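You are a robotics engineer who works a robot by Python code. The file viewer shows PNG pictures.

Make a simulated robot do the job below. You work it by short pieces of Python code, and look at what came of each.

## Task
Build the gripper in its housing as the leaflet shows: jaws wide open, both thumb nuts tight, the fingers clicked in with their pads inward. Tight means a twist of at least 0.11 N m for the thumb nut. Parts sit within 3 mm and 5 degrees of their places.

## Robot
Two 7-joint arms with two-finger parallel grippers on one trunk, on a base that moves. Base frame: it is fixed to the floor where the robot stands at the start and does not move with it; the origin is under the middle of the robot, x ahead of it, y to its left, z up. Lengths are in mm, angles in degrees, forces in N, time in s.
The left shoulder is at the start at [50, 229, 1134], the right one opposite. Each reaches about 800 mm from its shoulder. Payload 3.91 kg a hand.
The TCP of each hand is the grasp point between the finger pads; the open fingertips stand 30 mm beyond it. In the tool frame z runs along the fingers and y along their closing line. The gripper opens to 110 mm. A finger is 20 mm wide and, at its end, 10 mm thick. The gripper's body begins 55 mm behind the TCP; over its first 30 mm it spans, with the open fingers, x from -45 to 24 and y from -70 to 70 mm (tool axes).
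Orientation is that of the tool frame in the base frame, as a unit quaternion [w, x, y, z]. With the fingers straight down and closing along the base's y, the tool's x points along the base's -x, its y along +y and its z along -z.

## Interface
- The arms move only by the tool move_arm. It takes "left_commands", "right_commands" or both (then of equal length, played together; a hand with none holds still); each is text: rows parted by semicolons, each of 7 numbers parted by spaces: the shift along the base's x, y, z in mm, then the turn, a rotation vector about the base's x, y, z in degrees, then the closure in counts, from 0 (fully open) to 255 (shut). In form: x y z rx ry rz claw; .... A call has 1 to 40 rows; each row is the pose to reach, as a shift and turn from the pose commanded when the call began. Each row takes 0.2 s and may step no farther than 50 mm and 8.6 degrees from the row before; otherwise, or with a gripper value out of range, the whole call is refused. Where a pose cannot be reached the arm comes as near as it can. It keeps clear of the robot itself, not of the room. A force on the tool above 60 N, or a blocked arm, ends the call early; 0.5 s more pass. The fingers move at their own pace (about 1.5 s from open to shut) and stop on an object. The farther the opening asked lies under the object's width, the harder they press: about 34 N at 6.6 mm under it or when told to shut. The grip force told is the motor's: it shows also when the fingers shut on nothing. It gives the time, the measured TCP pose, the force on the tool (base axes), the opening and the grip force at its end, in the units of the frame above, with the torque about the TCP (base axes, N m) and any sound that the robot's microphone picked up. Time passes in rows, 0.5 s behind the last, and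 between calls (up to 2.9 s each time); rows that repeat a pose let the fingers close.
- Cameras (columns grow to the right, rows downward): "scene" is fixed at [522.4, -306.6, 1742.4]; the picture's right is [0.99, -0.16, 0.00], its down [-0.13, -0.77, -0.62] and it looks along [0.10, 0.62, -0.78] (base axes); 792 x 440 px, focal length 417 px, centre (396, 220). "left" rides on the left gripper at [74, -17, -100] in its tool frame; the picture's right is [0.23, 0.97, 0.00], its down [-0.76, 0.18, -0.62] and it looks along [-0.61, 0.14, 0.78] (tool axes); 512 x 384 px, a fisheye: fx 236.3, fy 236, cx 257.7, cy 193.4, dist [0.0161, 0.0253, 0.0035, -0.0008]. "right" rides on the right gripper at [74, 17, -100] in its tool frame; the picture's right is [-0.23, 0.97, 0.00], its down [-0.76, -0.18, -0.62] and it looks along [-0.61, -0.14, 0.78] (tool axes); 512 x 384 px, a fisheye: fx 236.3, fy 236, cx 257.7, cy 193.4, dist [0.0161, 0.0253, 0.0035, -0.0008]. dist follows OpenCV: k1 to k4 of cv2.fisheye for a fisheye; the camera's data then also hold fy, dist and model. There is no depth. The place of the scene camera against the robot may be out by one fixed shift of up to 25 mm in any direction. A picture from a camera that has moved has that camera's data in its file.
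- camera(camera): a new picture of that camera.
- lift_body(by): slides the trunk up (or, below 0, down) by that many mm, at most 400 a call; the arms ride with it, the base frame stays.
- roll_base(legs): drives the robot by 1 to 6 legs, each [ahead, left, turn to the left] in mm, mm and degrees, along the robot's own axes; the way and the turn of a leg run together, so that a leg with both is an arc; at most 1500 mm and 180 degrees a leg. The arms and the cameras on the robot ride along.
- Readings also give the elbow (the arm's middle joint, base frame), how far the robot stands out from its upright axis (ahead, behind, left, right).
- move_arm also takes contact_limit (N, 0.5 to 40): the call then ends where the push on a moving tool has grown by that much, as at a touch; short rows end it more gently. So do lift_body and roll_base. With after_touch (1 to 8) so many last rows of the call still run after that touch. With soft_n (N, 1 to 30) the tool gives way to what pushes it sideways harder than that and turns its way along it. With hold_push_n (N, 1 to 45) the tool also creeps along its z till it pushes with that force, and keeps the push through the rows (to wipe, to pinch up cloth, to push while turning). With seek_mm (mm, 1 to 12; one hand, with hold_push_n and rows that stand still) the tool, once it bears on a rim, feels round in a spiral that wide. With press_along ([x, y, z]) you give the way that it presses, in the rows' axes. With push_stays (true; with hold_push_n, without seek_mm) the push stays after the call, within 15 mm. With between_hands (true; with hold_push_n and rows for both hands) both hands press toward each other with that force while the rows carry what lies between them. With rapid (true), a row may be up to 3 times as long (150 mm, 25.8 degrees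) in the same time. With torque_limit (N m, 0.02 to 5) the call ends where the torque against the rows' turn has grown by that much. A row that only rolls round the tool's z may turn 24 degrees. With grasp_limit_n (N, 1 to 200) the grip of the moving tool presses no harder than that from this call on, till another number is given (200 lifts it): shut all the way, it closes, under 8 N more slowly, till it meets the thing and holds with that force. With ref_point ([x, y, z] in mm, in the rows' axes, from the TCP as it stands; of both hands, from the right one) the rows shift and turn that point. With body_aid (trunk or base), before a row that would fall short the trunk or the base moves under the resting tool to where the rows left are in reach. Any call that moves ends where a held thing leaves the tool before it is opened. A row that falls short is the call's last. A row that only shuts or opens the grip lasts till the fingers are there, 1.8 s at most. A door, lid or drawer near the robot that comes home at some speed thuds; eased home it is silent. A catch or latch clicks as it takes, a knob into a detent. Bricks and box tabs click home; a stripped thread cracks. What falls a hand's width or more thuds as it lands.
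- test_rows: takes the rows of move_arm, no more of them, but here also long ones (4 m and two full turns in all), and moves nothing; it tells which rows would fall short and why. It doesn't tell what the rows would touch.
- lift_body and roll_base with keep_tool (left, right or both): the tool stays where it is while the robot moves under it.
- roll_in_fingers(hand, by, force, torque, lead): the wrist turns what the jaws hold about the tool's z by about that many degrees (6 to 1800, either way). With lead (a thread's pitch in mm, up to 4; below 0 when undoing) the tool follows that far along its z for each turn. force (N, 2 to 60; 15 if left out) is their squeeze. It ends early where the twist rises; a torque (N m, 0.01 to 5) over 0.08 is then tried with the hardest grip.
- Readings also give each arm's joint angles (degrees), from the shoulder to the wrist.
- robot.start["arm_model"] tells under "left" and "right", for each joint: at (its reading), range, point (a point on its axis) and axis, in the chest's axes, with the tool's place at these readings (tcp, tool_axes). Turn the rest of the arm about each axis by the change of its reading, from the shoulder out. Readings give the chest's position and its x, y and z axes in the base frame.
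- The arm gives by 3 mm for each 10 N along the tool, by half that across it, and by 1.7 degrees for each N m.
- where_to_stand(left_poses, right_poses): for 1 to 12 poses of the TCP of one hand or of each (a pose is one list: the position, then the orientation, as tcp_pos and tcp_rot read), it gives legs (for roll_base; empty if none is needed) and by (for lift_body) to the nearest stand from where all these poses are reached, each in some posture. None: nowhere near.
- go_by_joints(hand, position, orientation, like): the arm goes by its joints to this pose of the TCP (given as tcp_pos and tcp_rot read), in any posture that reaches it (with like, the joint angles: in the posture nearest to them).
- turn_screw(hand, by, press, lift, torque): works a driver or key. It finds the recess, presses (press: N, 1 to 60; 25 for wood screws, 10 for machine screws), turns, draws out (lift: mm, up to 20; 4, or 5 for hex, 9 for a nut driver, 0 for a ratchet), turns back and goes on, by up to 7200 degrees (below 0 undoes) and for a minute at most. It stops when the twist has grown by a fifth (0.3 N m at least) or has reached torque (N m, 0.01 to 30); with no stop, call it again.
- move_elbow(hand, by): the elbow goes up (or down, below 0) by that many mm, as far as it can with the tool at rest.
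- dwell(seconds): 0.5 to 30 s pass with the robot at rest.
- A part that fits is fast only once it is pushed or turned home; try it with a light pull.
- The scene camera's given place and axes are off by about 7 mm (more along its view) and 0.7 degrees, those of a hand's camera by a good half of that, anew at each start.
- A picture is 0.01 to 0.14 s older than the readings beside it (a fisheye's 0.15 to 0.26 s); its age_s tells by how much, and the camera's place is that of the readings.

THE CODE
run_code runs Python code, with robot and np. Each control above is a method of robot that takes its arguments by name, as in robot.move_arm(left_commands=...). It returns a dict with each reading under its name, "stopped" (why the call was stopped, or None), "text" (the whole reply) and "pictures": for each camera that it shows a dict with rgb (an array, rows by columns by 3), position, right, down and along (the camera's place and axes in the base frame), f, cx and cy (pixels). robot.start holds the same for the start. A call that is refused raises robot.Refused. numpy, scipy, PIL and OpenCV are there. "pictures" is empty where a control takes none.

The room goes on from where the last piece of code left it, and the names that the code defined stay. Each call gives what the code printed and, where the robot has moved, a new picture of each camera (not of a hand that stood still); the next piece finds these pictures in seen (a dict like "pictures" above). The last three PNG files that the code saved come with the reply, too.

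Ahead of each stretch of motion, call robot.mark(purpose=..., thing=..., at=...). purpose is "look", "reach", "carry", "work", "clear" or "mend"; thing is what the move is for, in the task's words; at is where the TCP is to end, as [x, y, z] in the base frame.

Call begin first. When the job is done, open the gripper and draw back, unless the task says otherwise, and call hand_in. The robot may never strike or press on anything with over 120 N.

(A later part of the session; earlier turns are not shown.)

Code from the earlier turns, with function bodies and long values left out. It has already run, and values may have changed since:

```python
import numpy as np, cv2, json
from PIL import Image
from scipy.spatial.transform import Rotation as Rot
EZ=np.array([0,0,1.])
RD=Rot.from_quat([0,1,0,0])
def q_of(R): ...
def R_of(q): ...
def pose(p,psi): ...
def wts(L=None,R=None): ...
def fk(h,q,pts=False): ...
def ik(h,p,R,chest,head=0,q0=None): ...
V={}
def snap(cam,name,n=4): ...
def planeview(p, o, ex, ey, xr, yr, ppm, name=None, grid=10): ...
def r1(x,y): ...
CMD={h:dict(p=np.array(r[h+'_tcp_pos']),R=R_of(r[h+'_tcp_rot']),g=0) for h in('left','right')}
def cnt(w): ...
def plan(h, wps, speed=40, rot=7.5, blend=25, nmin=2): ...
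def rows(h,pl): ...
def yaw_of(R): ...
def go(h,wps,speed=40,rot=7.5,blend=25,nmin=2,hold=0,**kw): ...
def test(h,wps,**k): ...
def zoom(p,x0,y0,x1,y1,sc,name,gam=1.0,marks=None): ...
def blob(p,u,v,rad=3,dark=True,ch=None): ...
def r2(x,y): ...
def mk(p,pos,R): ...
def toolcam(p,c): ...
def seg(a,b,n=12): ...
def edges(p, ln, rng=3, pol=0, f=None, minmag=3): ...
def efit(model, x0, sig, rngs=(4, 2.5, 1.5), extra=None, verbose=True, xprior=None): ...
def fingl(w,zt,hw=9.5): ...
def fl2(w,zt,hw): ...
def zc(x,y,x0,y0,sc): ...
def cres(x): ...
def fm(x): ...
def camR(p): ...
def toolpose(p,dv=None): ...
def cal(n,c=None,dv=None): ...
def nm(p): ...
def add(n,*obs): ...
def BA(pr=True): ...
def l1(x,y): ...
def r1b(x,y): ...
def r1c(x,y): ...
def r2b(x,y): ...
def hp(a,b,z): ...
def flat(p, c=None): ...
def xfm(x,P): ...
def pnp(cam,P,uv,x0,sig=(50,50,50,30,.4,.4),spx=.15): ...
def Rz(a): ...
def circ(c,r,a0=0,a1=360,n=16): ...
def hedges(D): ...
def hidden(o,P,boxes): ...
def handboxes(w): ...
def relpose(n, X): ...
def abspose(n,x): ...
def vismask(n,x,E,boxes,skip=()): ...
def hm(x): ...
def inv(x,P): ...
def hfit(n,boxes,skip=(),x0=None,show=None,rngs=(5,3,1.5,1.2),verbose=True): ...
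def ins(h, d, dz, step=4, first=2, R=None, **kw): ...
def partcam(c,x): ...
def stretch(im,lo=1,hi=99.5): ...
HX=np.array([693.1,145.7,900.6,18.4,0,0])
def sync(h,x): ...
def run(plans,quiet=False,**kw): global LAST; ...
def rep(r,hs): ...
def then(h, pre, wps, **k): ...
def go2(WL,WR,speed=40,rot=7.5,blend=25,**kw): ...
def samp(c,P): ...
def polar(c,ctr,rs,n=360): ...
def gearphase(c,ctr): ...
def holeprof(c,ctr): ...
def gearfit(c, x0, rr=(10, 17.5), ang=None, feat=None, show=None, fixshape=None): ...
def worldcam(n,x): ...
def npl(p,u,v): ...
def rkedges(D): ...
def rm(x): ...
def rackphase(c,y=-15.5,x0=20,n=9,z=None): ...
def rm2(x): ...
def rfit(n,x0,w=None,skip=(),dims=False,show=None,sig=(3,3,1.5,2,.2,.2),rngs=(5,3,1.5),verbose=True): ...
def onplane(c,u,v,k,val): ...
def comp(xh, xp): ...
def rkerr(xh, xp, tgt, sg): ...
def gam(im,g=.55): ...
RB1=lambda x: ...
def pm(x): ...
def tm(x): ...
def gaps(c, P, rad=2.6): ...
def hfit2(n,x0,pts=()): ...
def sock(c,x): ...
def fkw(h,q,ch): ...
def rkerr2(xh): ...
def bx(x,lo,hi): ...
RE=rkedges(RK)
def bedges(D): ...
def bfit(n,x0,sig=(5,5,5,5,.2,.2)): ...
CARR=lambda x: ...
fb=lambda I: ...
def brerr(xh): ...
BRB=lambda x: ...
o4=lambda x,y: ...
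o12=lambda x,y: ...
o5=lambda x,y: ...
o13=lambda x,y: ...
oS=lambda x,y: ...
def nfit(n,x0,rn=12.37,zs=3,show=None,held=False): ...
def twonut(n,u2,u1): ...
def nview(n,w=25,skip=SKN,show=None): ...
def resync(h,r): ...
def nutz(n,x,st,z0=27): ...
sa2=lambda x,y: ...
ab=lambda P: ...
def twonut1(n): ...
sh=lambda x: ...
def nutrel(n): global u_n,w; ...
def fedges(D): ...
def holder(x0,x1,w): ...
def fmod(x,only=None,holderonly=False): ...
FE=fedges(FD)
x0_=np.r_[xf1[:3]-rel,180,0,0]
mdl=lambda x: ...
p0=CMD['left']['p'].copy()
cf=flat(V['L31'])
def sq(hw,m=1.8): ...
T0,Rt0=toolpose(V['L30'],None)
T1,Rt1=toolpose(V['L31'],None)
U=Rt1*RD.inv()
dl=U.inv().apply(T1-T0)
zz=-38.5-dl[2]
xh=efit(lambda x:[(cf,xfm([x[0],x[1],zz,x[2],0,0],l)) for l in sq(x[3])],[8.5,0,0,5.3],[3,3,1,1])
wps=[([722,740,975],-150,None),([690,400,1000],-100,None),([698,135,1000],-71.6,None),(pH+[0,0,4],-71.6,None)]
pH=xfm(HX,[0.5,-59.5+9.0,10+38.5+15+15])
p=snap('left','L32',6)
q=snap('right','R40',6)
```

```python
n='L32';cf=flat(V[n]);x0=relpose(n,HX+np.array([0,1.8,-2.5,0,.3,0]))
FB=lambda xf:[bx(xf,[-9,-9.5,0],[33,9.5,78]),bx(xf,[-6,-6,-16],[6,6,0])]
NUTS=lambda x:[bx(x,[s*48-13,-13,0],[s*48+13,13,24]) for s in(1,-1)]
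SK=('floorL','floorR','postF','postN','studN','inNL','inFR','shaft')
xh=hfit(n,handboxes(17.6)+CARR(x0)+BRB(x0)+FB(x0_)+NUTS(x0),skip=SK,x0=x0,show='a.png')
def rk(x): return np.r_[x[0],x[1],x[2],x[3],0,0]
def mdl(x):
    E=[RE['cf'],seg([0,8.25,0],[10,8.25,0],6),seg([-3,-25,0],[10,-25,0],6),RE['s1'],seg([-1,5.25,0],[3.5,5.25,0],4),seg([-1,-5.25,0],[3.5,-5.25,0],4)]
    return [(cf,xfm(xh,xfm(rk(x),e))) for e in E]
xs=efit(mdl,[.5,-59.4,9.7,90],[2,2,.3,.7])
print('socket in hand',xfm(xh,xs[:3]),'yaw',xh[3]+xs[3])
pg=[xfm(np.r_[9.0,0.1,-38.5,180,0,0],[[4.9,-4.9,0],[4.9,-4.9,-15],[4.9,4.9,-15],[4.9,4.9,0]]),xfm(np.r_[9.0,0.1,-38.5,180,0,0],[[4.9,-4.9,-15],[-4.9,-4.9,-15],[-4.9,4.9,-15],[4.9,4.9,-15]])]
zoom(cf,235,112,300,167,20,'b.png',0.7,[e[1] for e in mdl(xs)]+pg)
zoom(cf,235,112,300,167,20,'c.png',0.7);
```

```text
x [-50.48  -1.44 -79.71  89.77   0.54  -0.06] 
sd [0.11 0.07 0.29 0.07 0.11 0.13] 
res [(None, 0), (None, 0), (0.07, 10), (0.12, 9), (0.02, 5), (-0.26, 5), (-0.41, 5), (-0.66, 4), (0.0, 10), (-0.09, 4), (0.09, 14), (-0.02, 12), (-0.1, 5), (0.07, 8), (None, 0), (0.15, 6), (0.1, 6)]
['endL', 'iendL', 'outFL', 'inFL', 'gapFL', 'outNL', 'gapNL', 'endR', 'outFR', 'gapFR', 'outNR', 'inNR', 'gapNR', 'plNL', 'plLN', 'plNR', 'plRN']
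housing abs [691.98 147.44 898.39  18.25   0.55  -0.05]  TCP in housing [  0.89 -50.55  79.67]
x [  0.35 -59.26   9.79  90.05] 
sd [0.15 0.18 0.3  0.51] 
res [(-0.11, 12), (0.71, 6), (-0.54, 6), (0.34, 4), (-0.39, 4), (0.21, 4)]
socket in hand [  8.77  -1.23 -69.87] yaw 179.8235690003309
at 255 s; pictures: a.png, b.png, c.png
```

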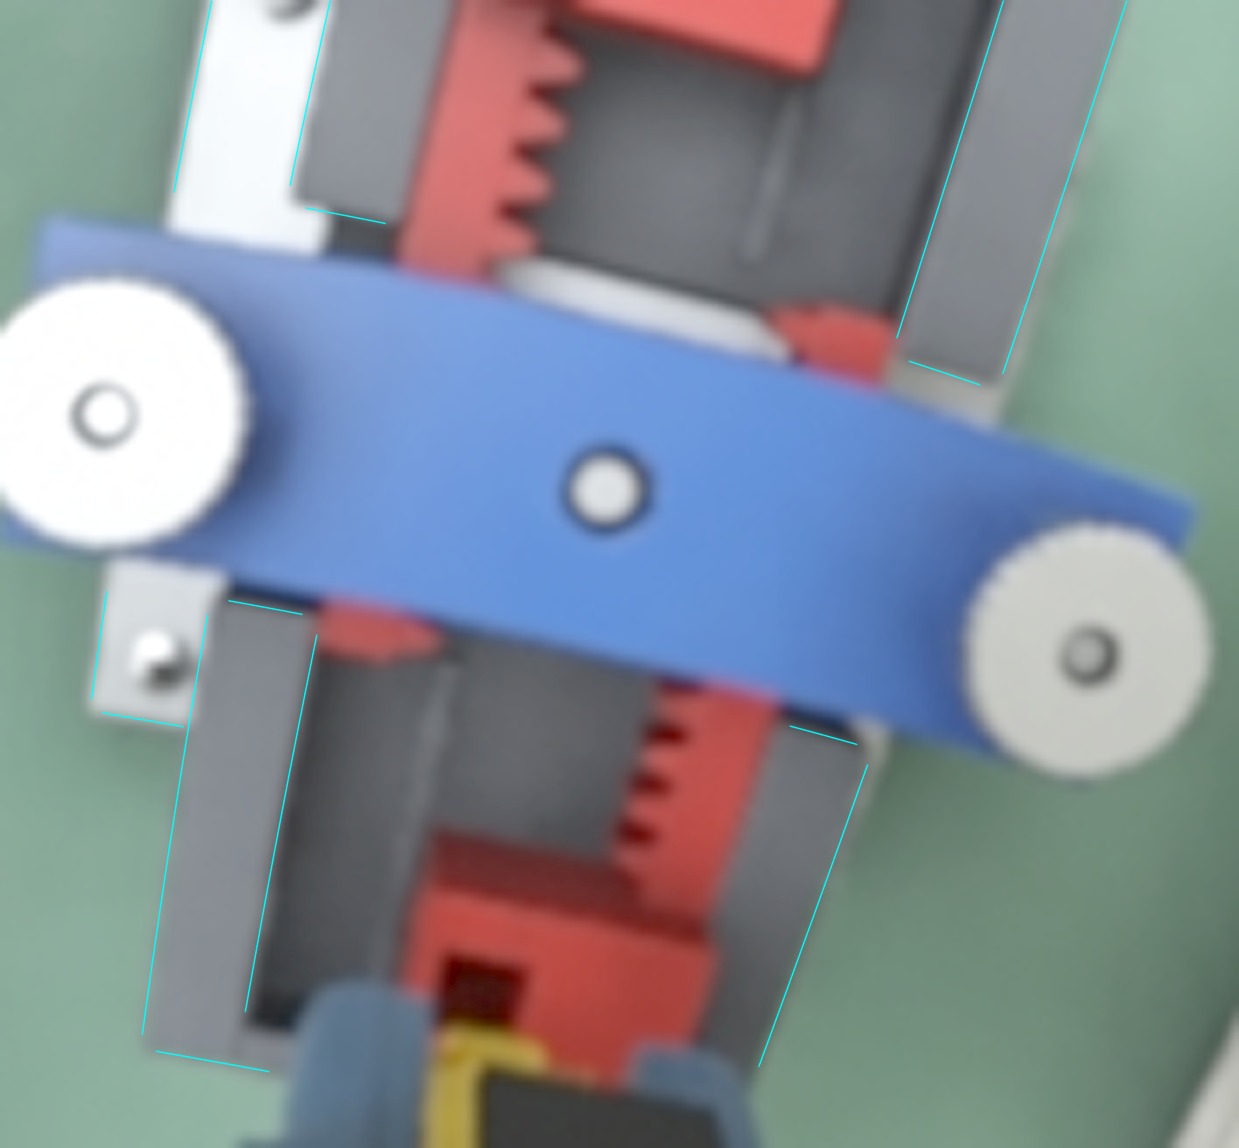

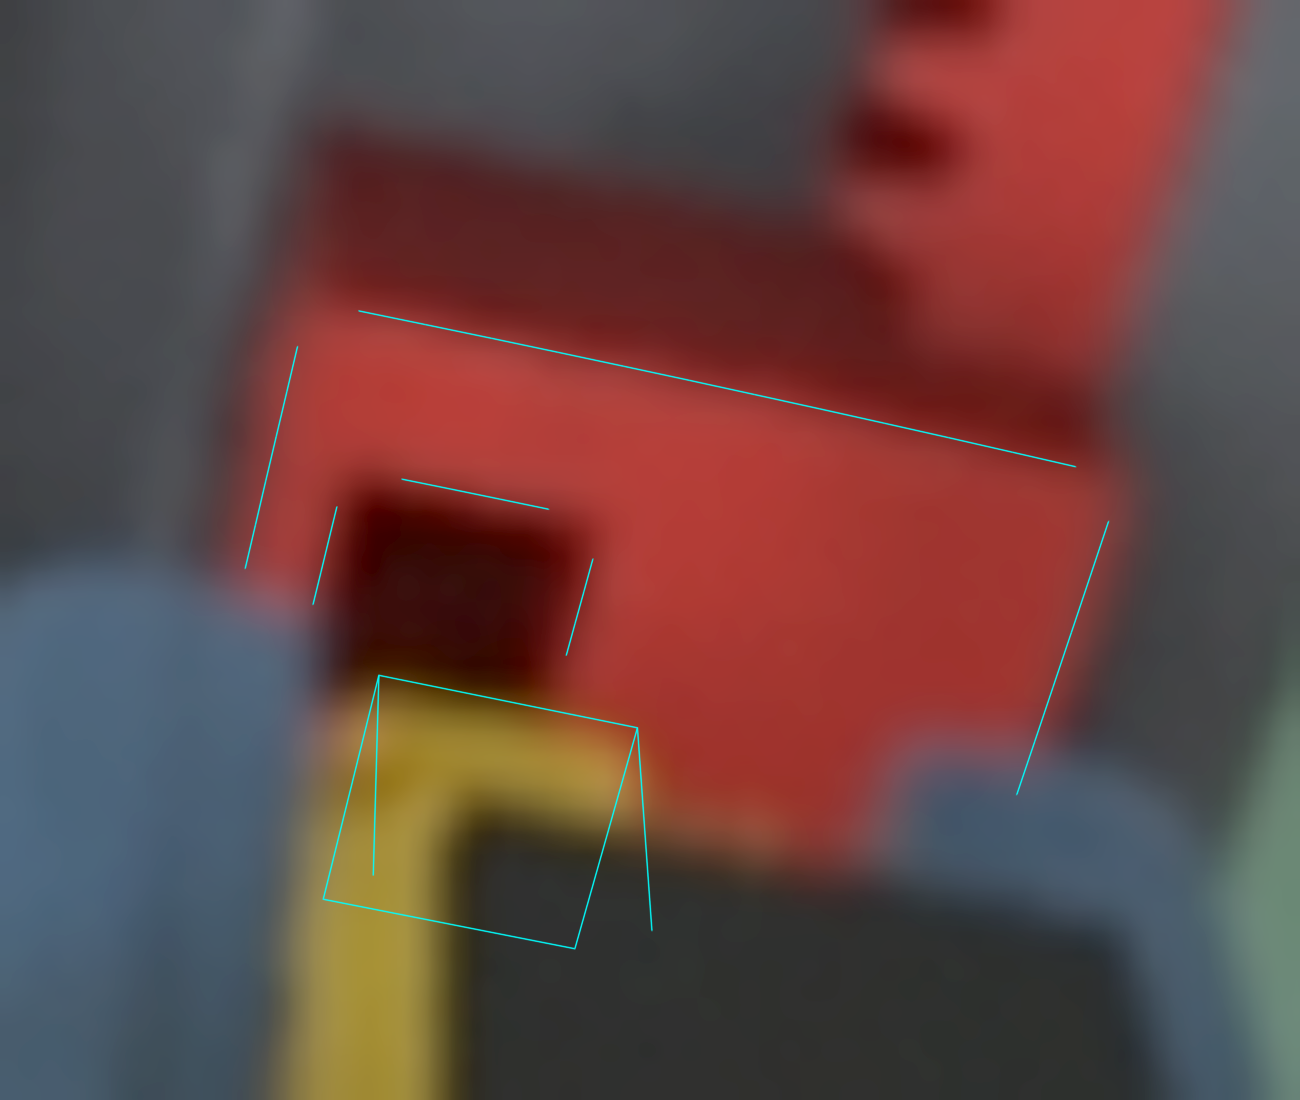

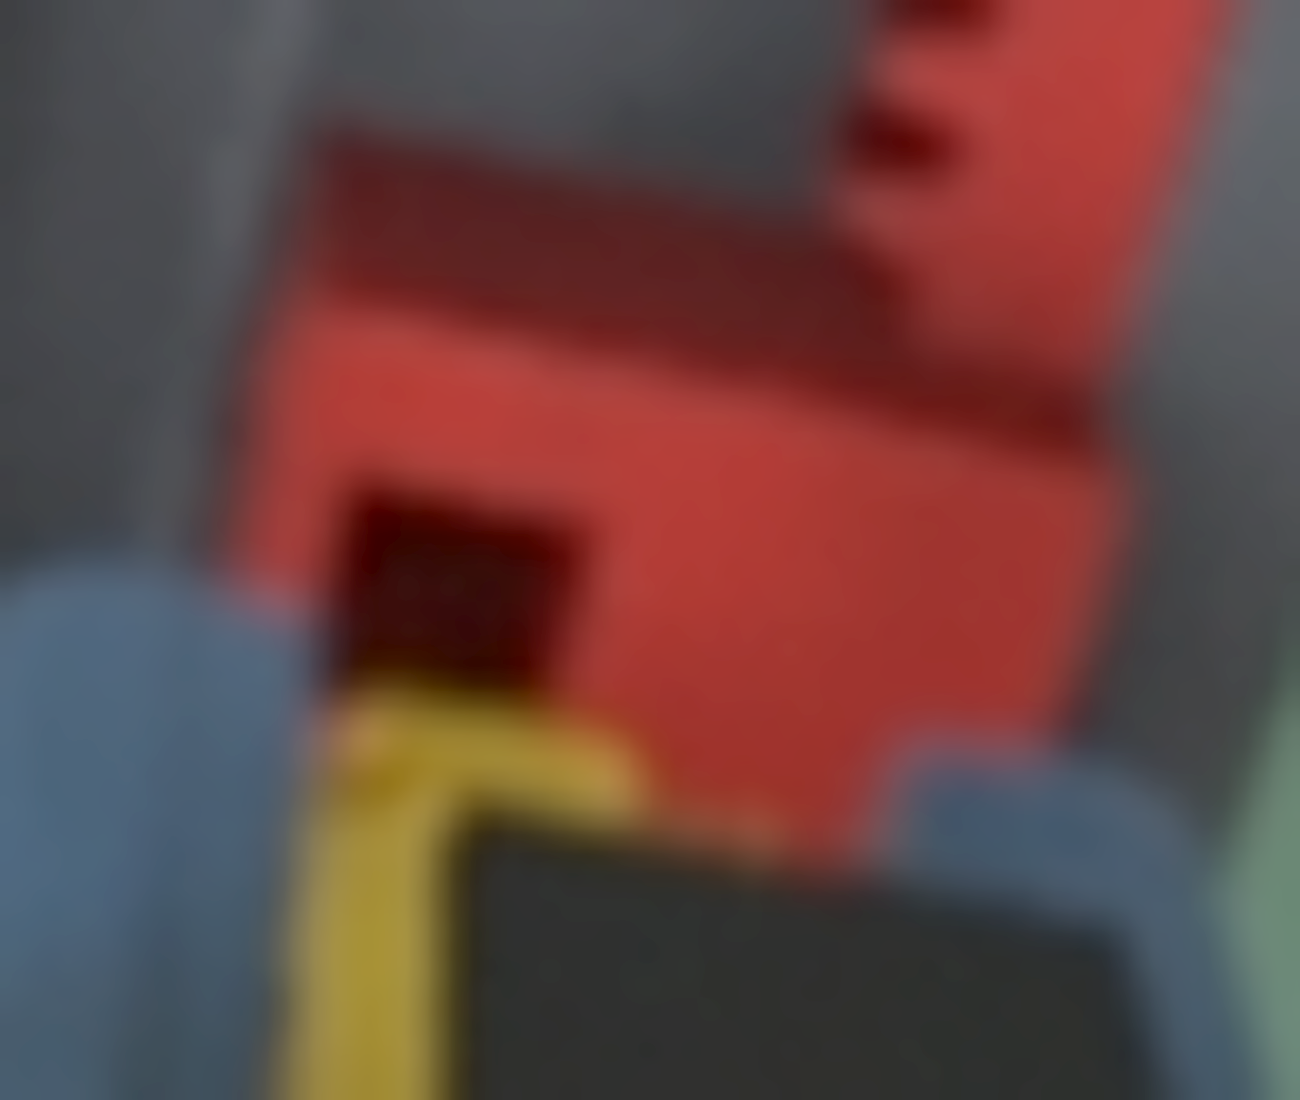

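```python
PEG=np.array([9.0,0.1,-53.0])
def sockfit(n,x0,show=True):
    cf=flat(V[n])
    xh=hfit(n,handboxes(17.6)+CARR(x0)+BRB(x0)+FB(x0_)+NUTS(x0),skip=SK,x0=x0,verbose=False)
    def mdl(x):
        E=[RE['cf'],seg([6,8.85,0],[10.5,8.85,0],4),seg([2,-25.4,0],[10,-25.4,0],6),seg([5,-3,0],[5,3,0],4)]
        return [(cf,xfm(xh,xfm(rk(x),e))) for e in E]
    xs=efit(mdl,[.4,-59.3,9.8,90],[2,2,.2,.5],(2,1.5,1.2))
    print('socket',xs[:3],'peg',inv(xh,PEG))
    if show: zoom(cf,235,117,300,172,20,'b.png',0.7,[e[1] for e in mdl(xs)]+[xfm(xh,xfm(rk(xs),[[5,5,0],[5,-5,0],[-5,-5,0],[-5,5,0],[5,5,0]]))]);zoom(cf,235,117,300,172,20,'c.png',0.7)
    return xh,xs
d=xs[:3]-inv(xh,PEG);print(d)
dw=Rz(HX[3]).apply([d[0],d[1],0])
robot.mark(purpose='carry',thing='first yellow finger',at=(CMD['left']['p']+dw+[0,0,d[2]-14.5]).round().tolist())
r=go('left',[(CMD['left']['p']+dw+[0,0,d[2]+4],-71.7,None)],speed=6,hold=2)
snap('left','L33',6);x0=xh.copy();x0[:3]-=Rot.from_euler('ZYX',xh[3:],degrees=True).apply([d[0],d[1],d[2]+4])
xh,xs=sockfit('L33',x0)
```

```text
[ -1.18   0.24 -16.88]
left tcp [709.1, 99.3, 964.0] ypr [-71.61   0.     0.  ] cmd [708.32  97.8  966.22] [-71.7   0.    0. ] 
  F [0.6, -0.8, 0.3] M [-0.03, 0.05, 0.02] w 17.6 gf 31.2 q [89.3, 4.2, -84.5, 87.1, 89.1, -95.5, 11.1]
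  t 256.7 | left_mean force: [0.23, -0.25, -0.29] | right_mean force: [-0.01, 0.05, 0.07] | left joints allow a turn about the tool's z of: [180.0, -160.0] | chest position: [291.8, 160.0, 1128.5]
housing abs [692.6  148.02 897.41  18.23   0.61   0.03]  TCP in housing [ -0.13 -49.96  67.43]
x [ -0.23 -59.01   9.84  89.92] 
sd [0.24 0.15 0.2  0.42] 
res [(-0.06, 12), (0.52, 4), (-0.78, 4), (0.09, 4)]
socket [ -0.23 -59.01   9.84] peg [  0.5  -58.94  14.43]
at 257 s; pictures: scene, left, b.png, c.png
```

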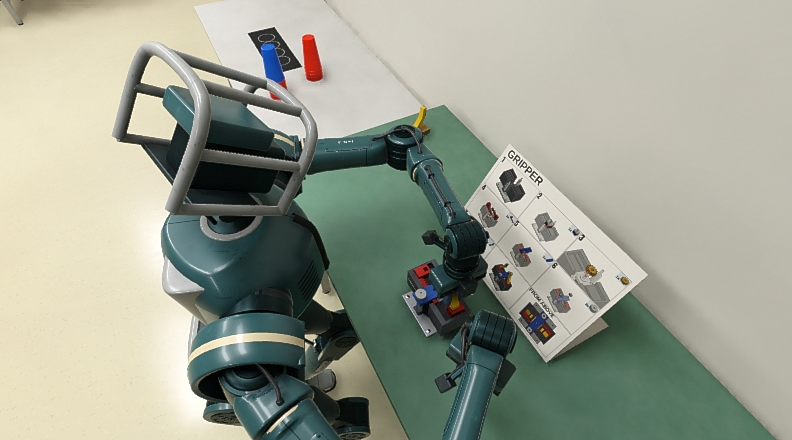

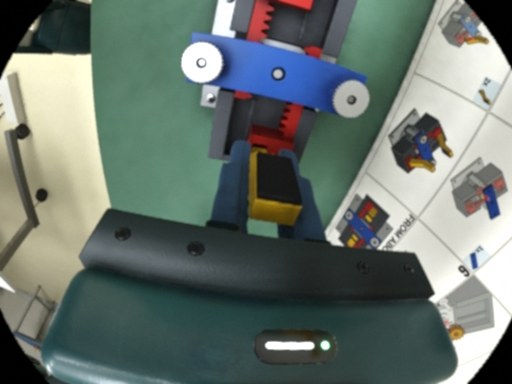

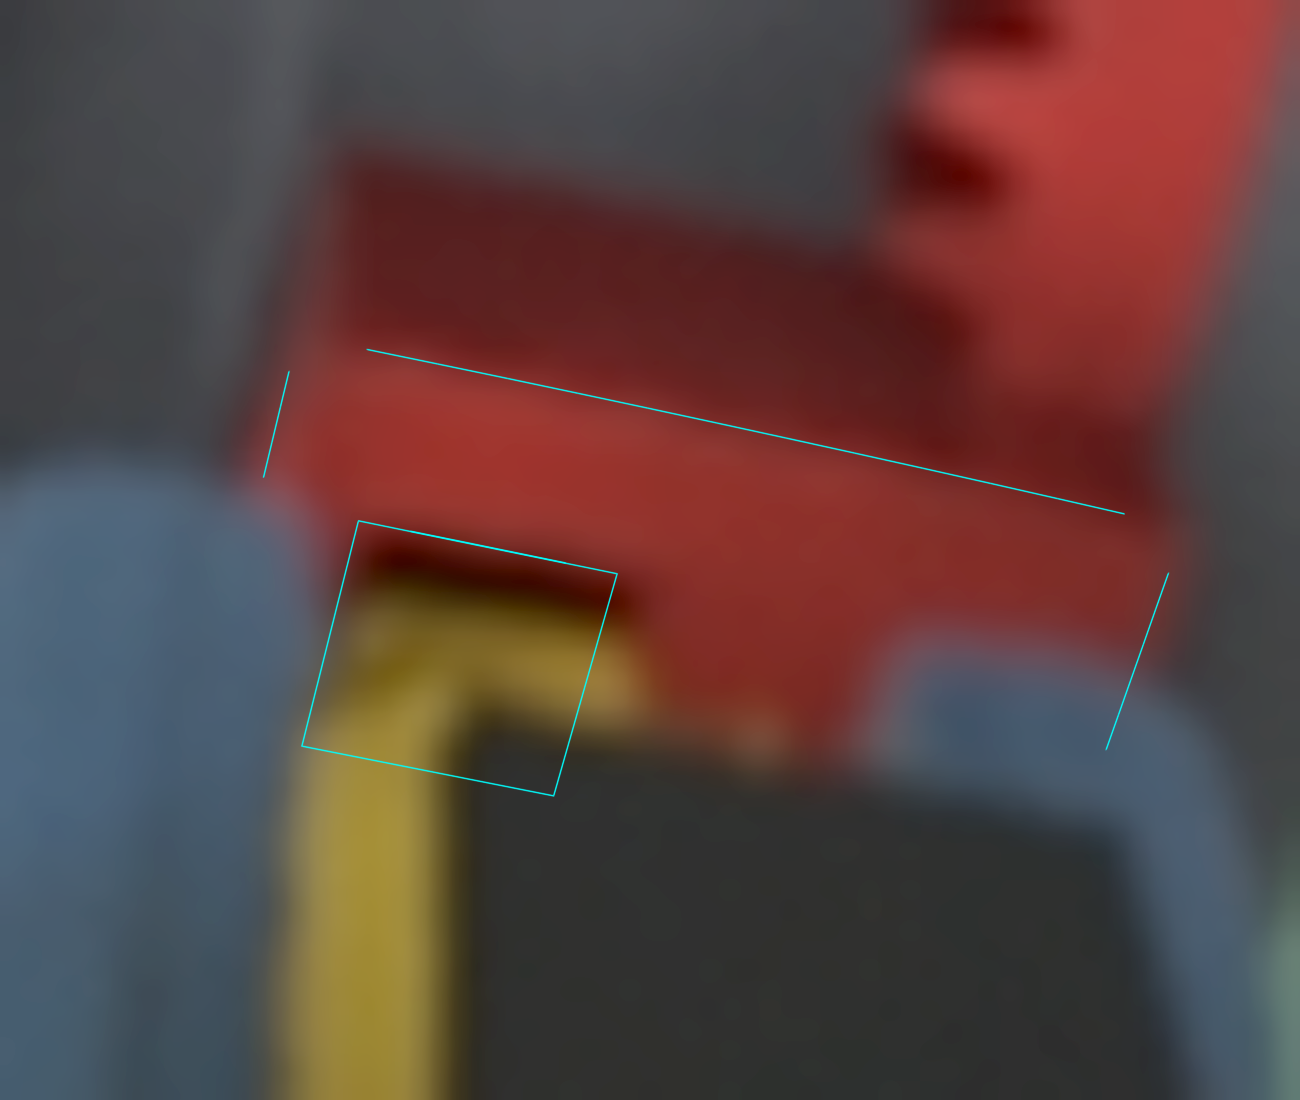

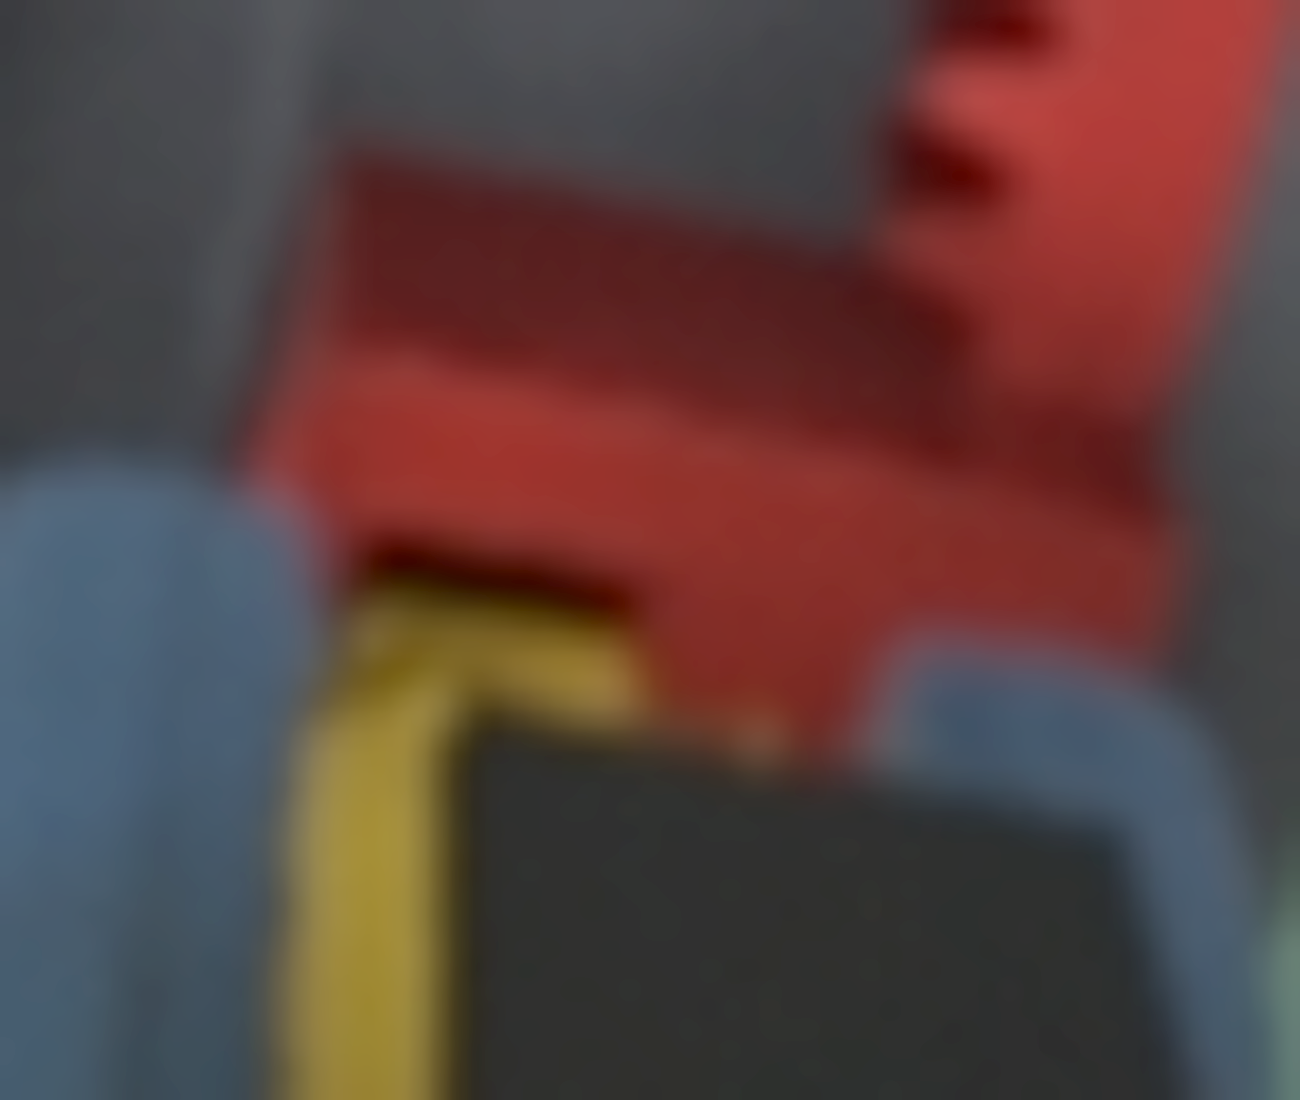

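```python
zs=CMD['left']['p'][2]
r=ins('left',Rz(HX[3]).apply([-0.1,-0.1,0]),-19,step=2,first=1,contact_limit=4)
print('went',CMD['left']['p'][2]-zs, r['stopped'])
snap('left','L34',6);x0=xh.copy();x0[2]-=CMD['left']['p'][2]-zs
xh2=hfit('L34',handboxes(17.6)+CARR(x0)+BRB(x0)+FB(x0_)+NUTS(x0),skip=SK,x0=x0,verbose=False)
zoom(V['L34'],220,110,330,235,9,'a.png',0.7)
q=snap('right','R41',6);zoom(q,370,190,440,245,16,'b.png',0.7);
```

```text
left tcp [708.0, 99.1, 947.8] ypr [-71.45   0.32   0.05] cmd [708.26  97.67 947.79] [-71.7   0.    0. ] 
  F [-0.1, -0.3, 1.8] M [0.18, -0.01, -0.01] w 17.6 gf 30.8 q [87.8, 4.3, -85.6, 87.5, 87.7, -94.5, 11.4]
  t 259.8 | left joints allow a turn about the tool's z of: [180.0, -160.0] | chest position: [291.7, 160.0, 1128.5] | heard: snap | stopped in row 11 (left hand): the force on the tool changed by as much as was asked; the commanded pose now lies on the row's line, as far along as the tool got
went -18.430000000000064 stopped in row 11 (left hand): the force on the tool changed by as much as was asked; the commanded pose now lies on the row's line, as far along as the tool got
housing abs [692.75 146.63 896.99  18.3    0.51   0.19]  TCP in housing [ -1.01 -49.08  51.35]
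at 260 s; pictures: scene, left, a.png, b.png
```

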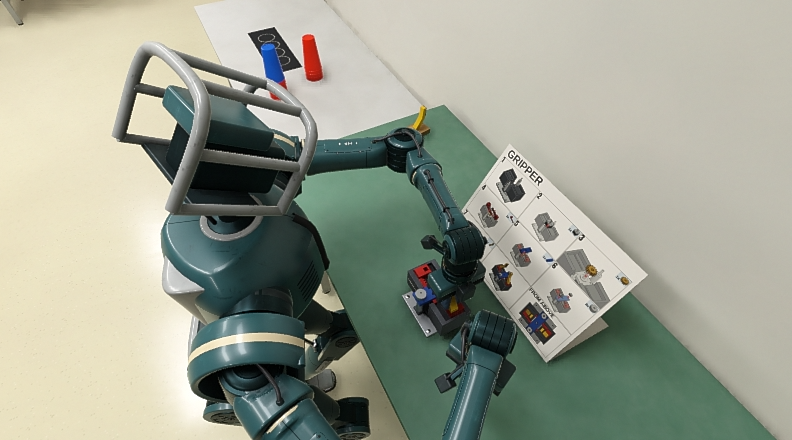

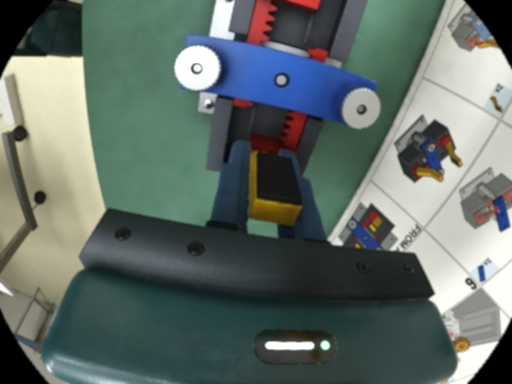

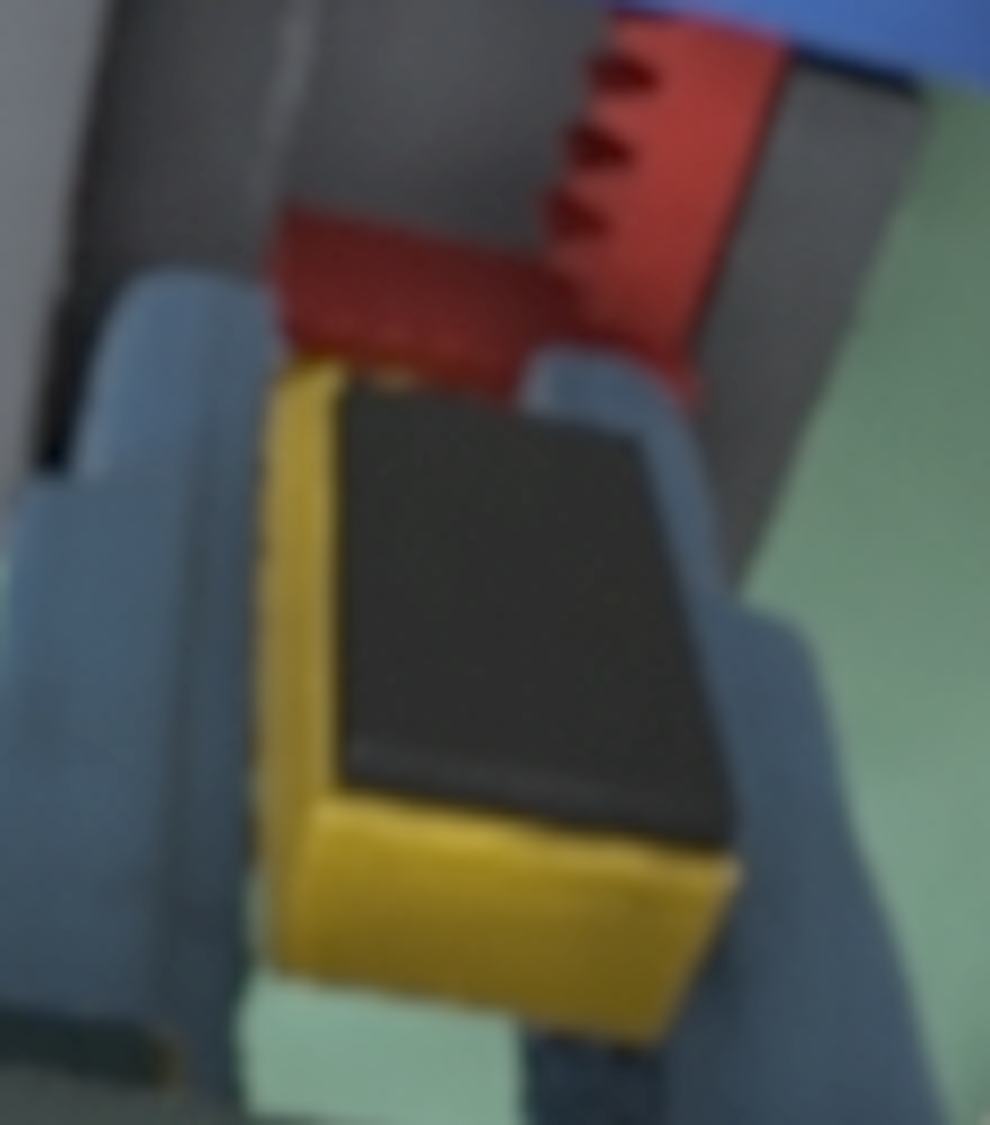

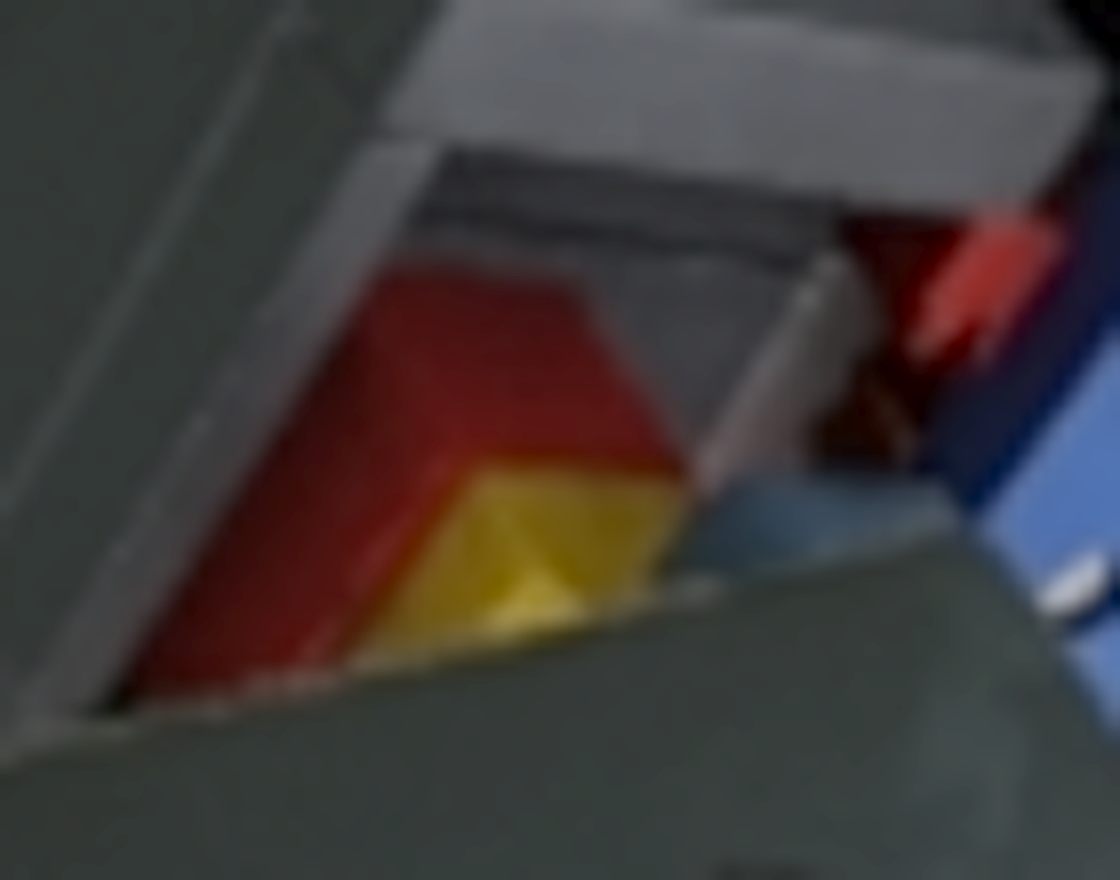

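```python
r=robot.dwell(seconds=0.5);rep(r,['left'])
snap('left','L35',6)
xh2=hfit('L35',handboxes(17.6)+CARR(xh2)+BRB(xh2)+FB(x0_)+NUTS(xh2),skip=SK,x0=xh2,verbose=False)
q=snap('right','R42',8)
a=zoom(V['R40'],370,195,425,240,12,None,0.6);b=zoom(q,370,195,425,240,12,None,0.6)
Image.fromarray(np.hstack([a,b])).save('a.png')
KS=('pb','pL','pR','tb','tf','tR')
for n in('L30','L33','L35'):
    cf=flat(V[n]);print(n);xf=efit(lambda x:[(cf,xfm(x,FE[k])) for k in KS],x0_,[1,.3,1,.3,1,.3],(2,1.5))
a=zoom(V['L33'],220,110,330,235,6,None,0.6);b=zoom(V['L35'],220,110,330,235,6,None,0.6)
Image.fromarray(np.hstack([a,b])).save('b.png')
```

```text
left tcp [708.0, 99.1, 947.8] ypr [-71.45   0.32   0.05] cmd [708.26  97.67 947.79] [-71.7   0.    0. ] 
  F [0.5, 0.3, 0.8] M [0.14, -0.04, -0.02] w 17.6 gf 31.0 q [87.8, 4.3, -85.6, 87.5, 87.7, -94.5, 11.4]
  t 260.3 | left_mean force: [0.23, 0.21, 2.28] | right_mean force: [-0.05, 0.2, -0.35] | chest position: [291.7, 160.0, 1128.5]
housing abs [692.8  146.61 896.89  18.29   0.52   0.14]  TCP in housing [ -1.05 -49.09  51.41]
L30
x [  9.39  -0.23 -37.31 180.1    1.31  -0.15] 
sd [0.27 0.22 0.4  0.25 0.27 0.19] 
res [(0.08, 8), (-0.13, 8), (-0.06, 8), (0.05, 8), (-0.16, 8), (-0.17, 5)]
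L33
x [  9.57  -0.21 -37.27 180.19   1.4   -0.13] 
sd [0.26 0.22 0.39 0.24 0.26 0.18] 
res [(0.08, 8), (-0.19, 8), (0.05, 8), (-0.01, 8), (-0.09, 8), (-0.09, 5)]
L35
x [  9.33  -0.23 -37.28 180.15   1.27  -0.15] 
sd [0.26 0.22 0.39 0.24 0.26 0.18] 
res [(0.14, 8), (-0.15, 8), (0.05, 8), (0.04, 8), (-0.1, 8), (-0.08, 5)]
at 260 s; pictures: scene, a.png, b.png
```

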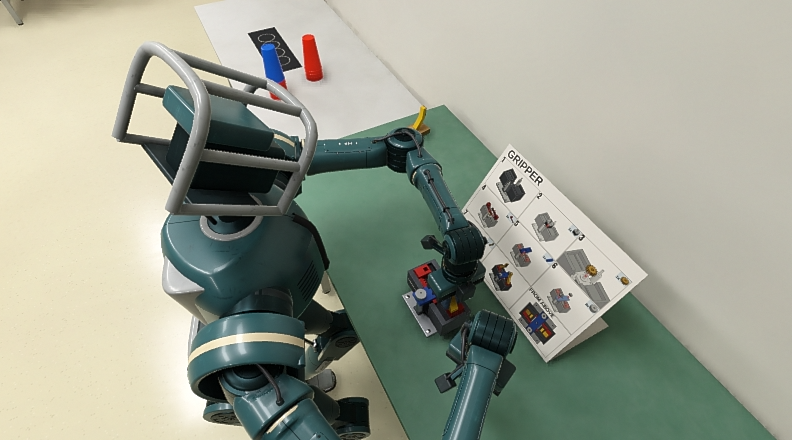

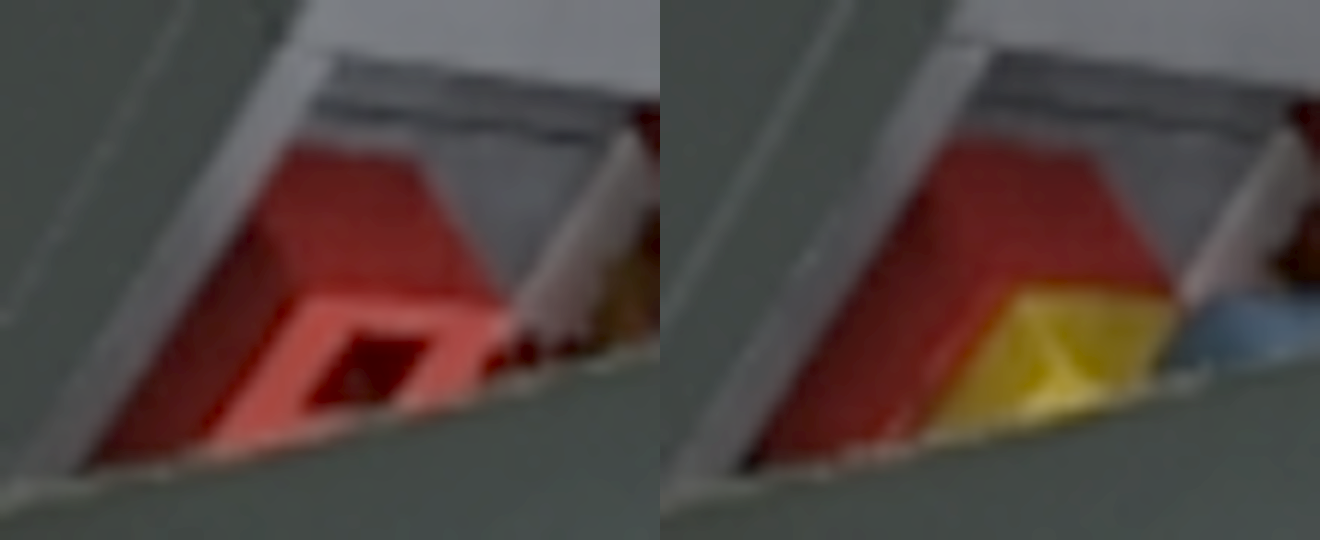

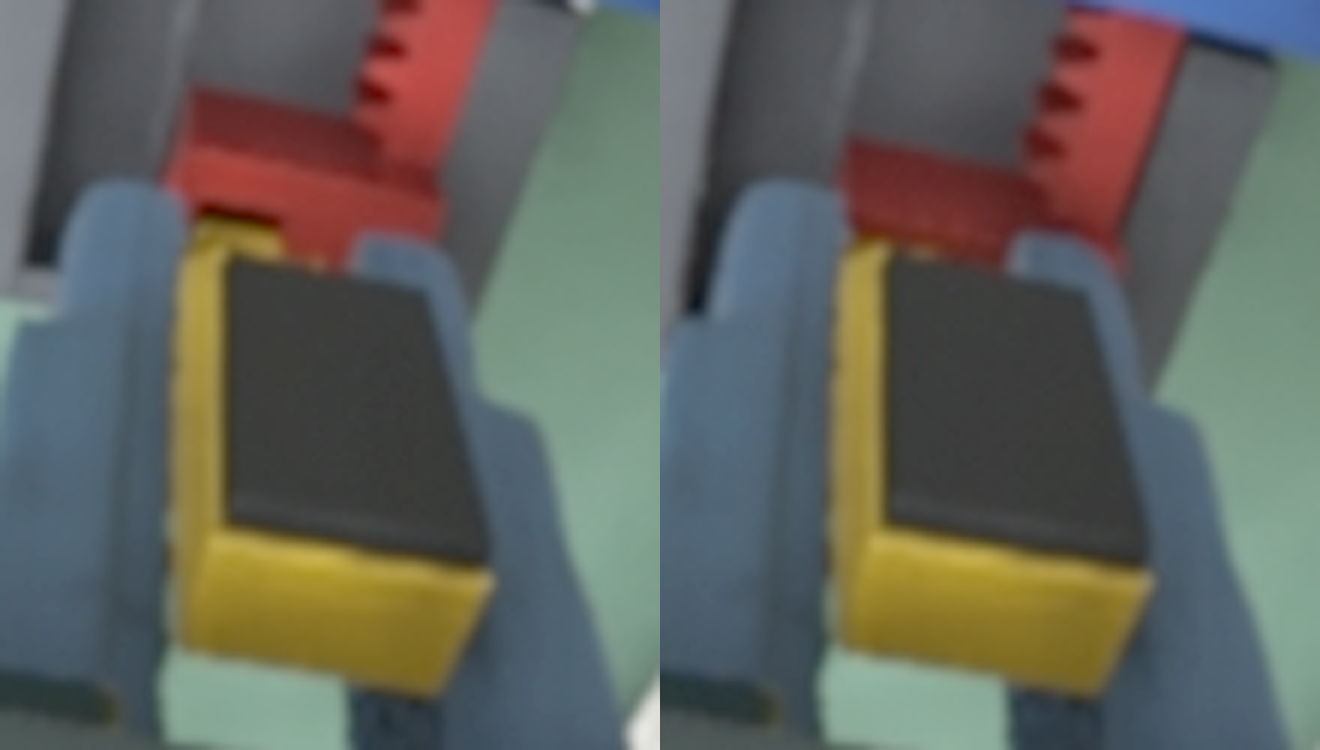

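```python
robot.mark(purpose='work',thing='first yellow finger',at=(CMD['left']['p']+[0,0,-3]).round().tolist())
zs=CMD['left']['p'][2]
r=ins('left',Rz(HX[3]).apply([0.3,-0.2,0]),-7,step=1,first=0,contact_limit=10)
print('went',CMD['left']['p'][2]-zs, r['stopped'])
snap('left','L36',6);x0=xh2.copy();x0[2]+=2
xh3=hfit('L36',handboxes(17.6)+CARR(x0)+BRB(x0)+FB(x0_)+NUTS(x0),skip=SK,x0=x0,verbose=False)
cf=flat(V['L36']);xf=efit(lambda x:[(cf,xfm(x,FE[k])) for k in KS],x0_,[1,.3,1,.3,1,.3],(2,1.5))
q=snap('right','R43',8)
Image.fromarray(np.hstack([zoom(V[n],370,195,425,240,9,None,0.6) for n in('R40','R42','R43')])).save('a.png')
Image.fromarray(np.hstack([zoom(V[n],220,110,330,235,6,None,0.6) for n in('L35','L36')])).save('b.png')
```

```text
left tcp [708.0, 98.7, 947.9] ypr [-71.45   0.61   0.26] cmd [708.26  97.67 947.79] [-71.7   0.    0. ] 
  F [-0.3, 0.4, 2.8] M [0.23, 0.02, 0.0] w 17.6 gf 30.9 q [87.9, 4.0, -85.6, 87.2, 87.6, -94.8, 11.4]
  t 262.4 | left joints allow a turn about the tool's z of: [180.0, -160.0] | chest position: [291.6, 160.0, 1128.4] | stopped in row 7 (left hand): the force on the tool changed by as much as was asked; the commanded pose now lies on the row's line, as far along as the tool got
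went 0.0 stopped in row 7 (left hand): the force on the tool changed by as much as was asked; the commanded pose now lies on the row's line, as far along as the tool got
housing abs [693.19 146.24 898.34  18.2    0.5    0.24]  TCP in housing [ -1.07 -49.51  51.39]
x [  9.28  -0.21 -37.38 180.14   1.17  -0.17] 
sd [0.27 0.22 0.38 0.24 0.26 0.18] 
res [(0.1, 8), (-0.14, 8), (0.08, 8), (0.05, 8), (-0.04, 8), (-0.08, 5)]
at 262 s; pictures: scene, a.png, b.png
```

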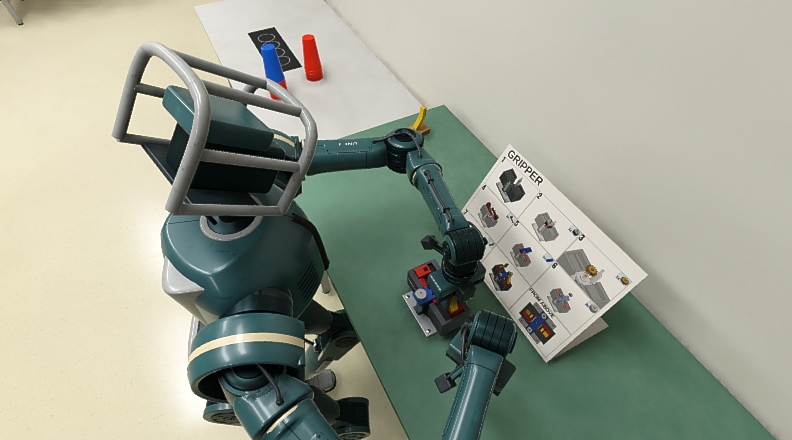

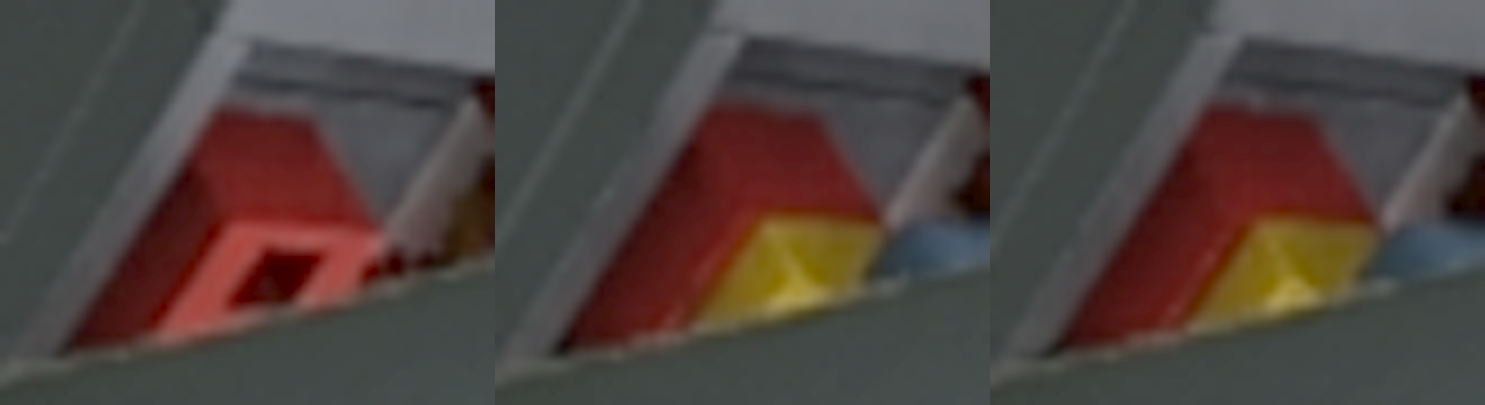

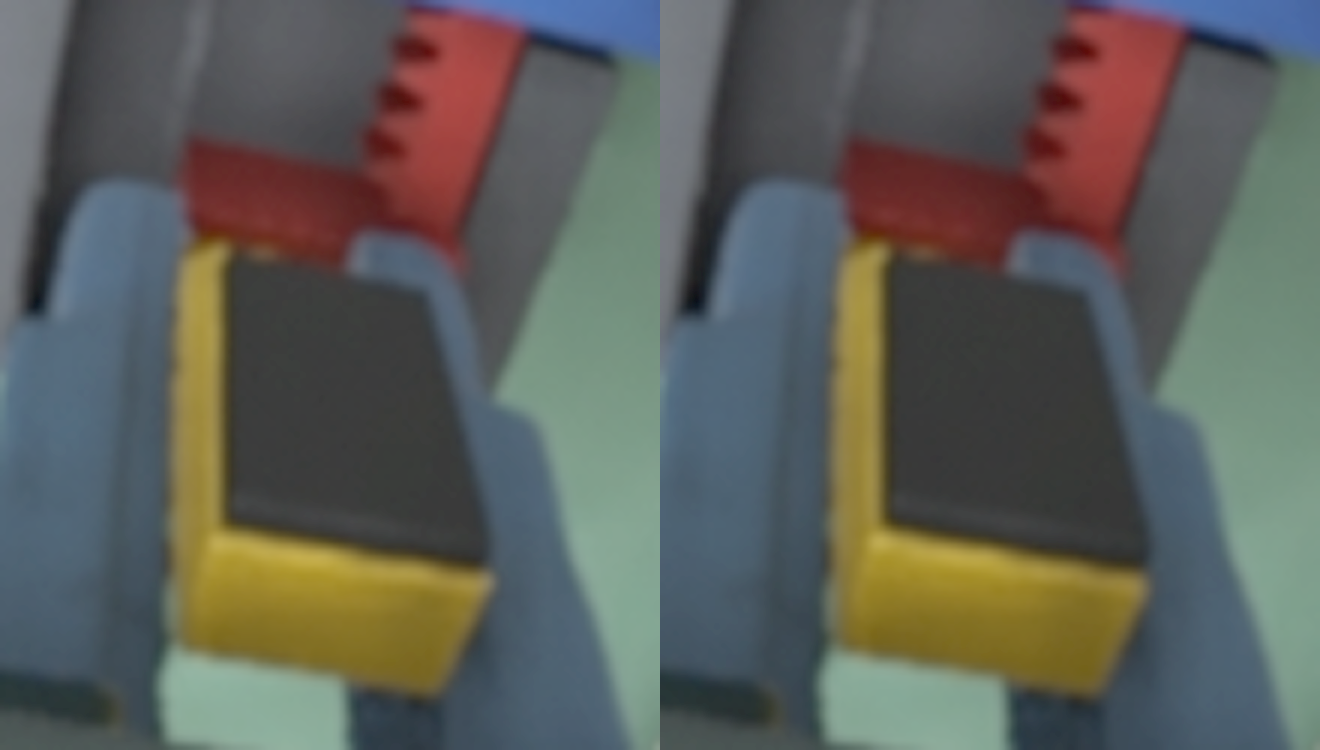

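```python
robot.mark(purpose='work',thing='first yellow finger',at=(CMD['left']['p']+[0,0,3]).round().tolist())
c=CMD['left'];p0=c['p'].copy()
pl=[(p0+EZ*z,c['R'],c['g']) for z in(1,2,3,3,3,3)]
r=run({'left':pl},contact_limit=9)
snap('left','L37',6);x0=xh3.copy();x0[2]-=1
xh4=hfit('L37',handboxes(17.6)+CARR(x0)+BRB(x0)+FB(x0_)+NUTS(x0),skip=SK,x0=x0,verbose=False)
q=snap('right','R44',8)
Image.fromarray(np.hstack([zoom(V[n],370,195,425,240,9,None,0.6) for n in('R40','R43','R44')])).save('a.png')
Image.fromarray(np.hstack([zoom(V[n],220,110,330,235,6,None,0.6) for n in('L36','L37')])).save('b.png')
```

```text
left tcp [708.3, 98.8, 948.3] ypr [-71.45   0.28  -0.2 ] cmd [708.26  97.67 950.79] [-71.7   0.    0. ] 
  F [0.9, 0.2, -4.5] M [0.12, 0.05, 0.03] w 17.6 gf 31.0 q [87.8, 4.2, -85.4, 87.3, 87.8, -94.7, 11.3]
  t 263.8 | left_mean force: [0.68, 0.08, -4.46] | right_mean force: [0.08, 0.08, 0.05] | left joints allow a turn about the tool's z of: [180.0, -160.0] | chest position: [292.1, 160.0, 1128.4]
housing abs [692.68 147.21 898.49  18.19   0.63  -0.01]  TCP in housing [ -1.04 -49.59  51.95]
at 264 s; pictures: scene, a.png, b.png
```

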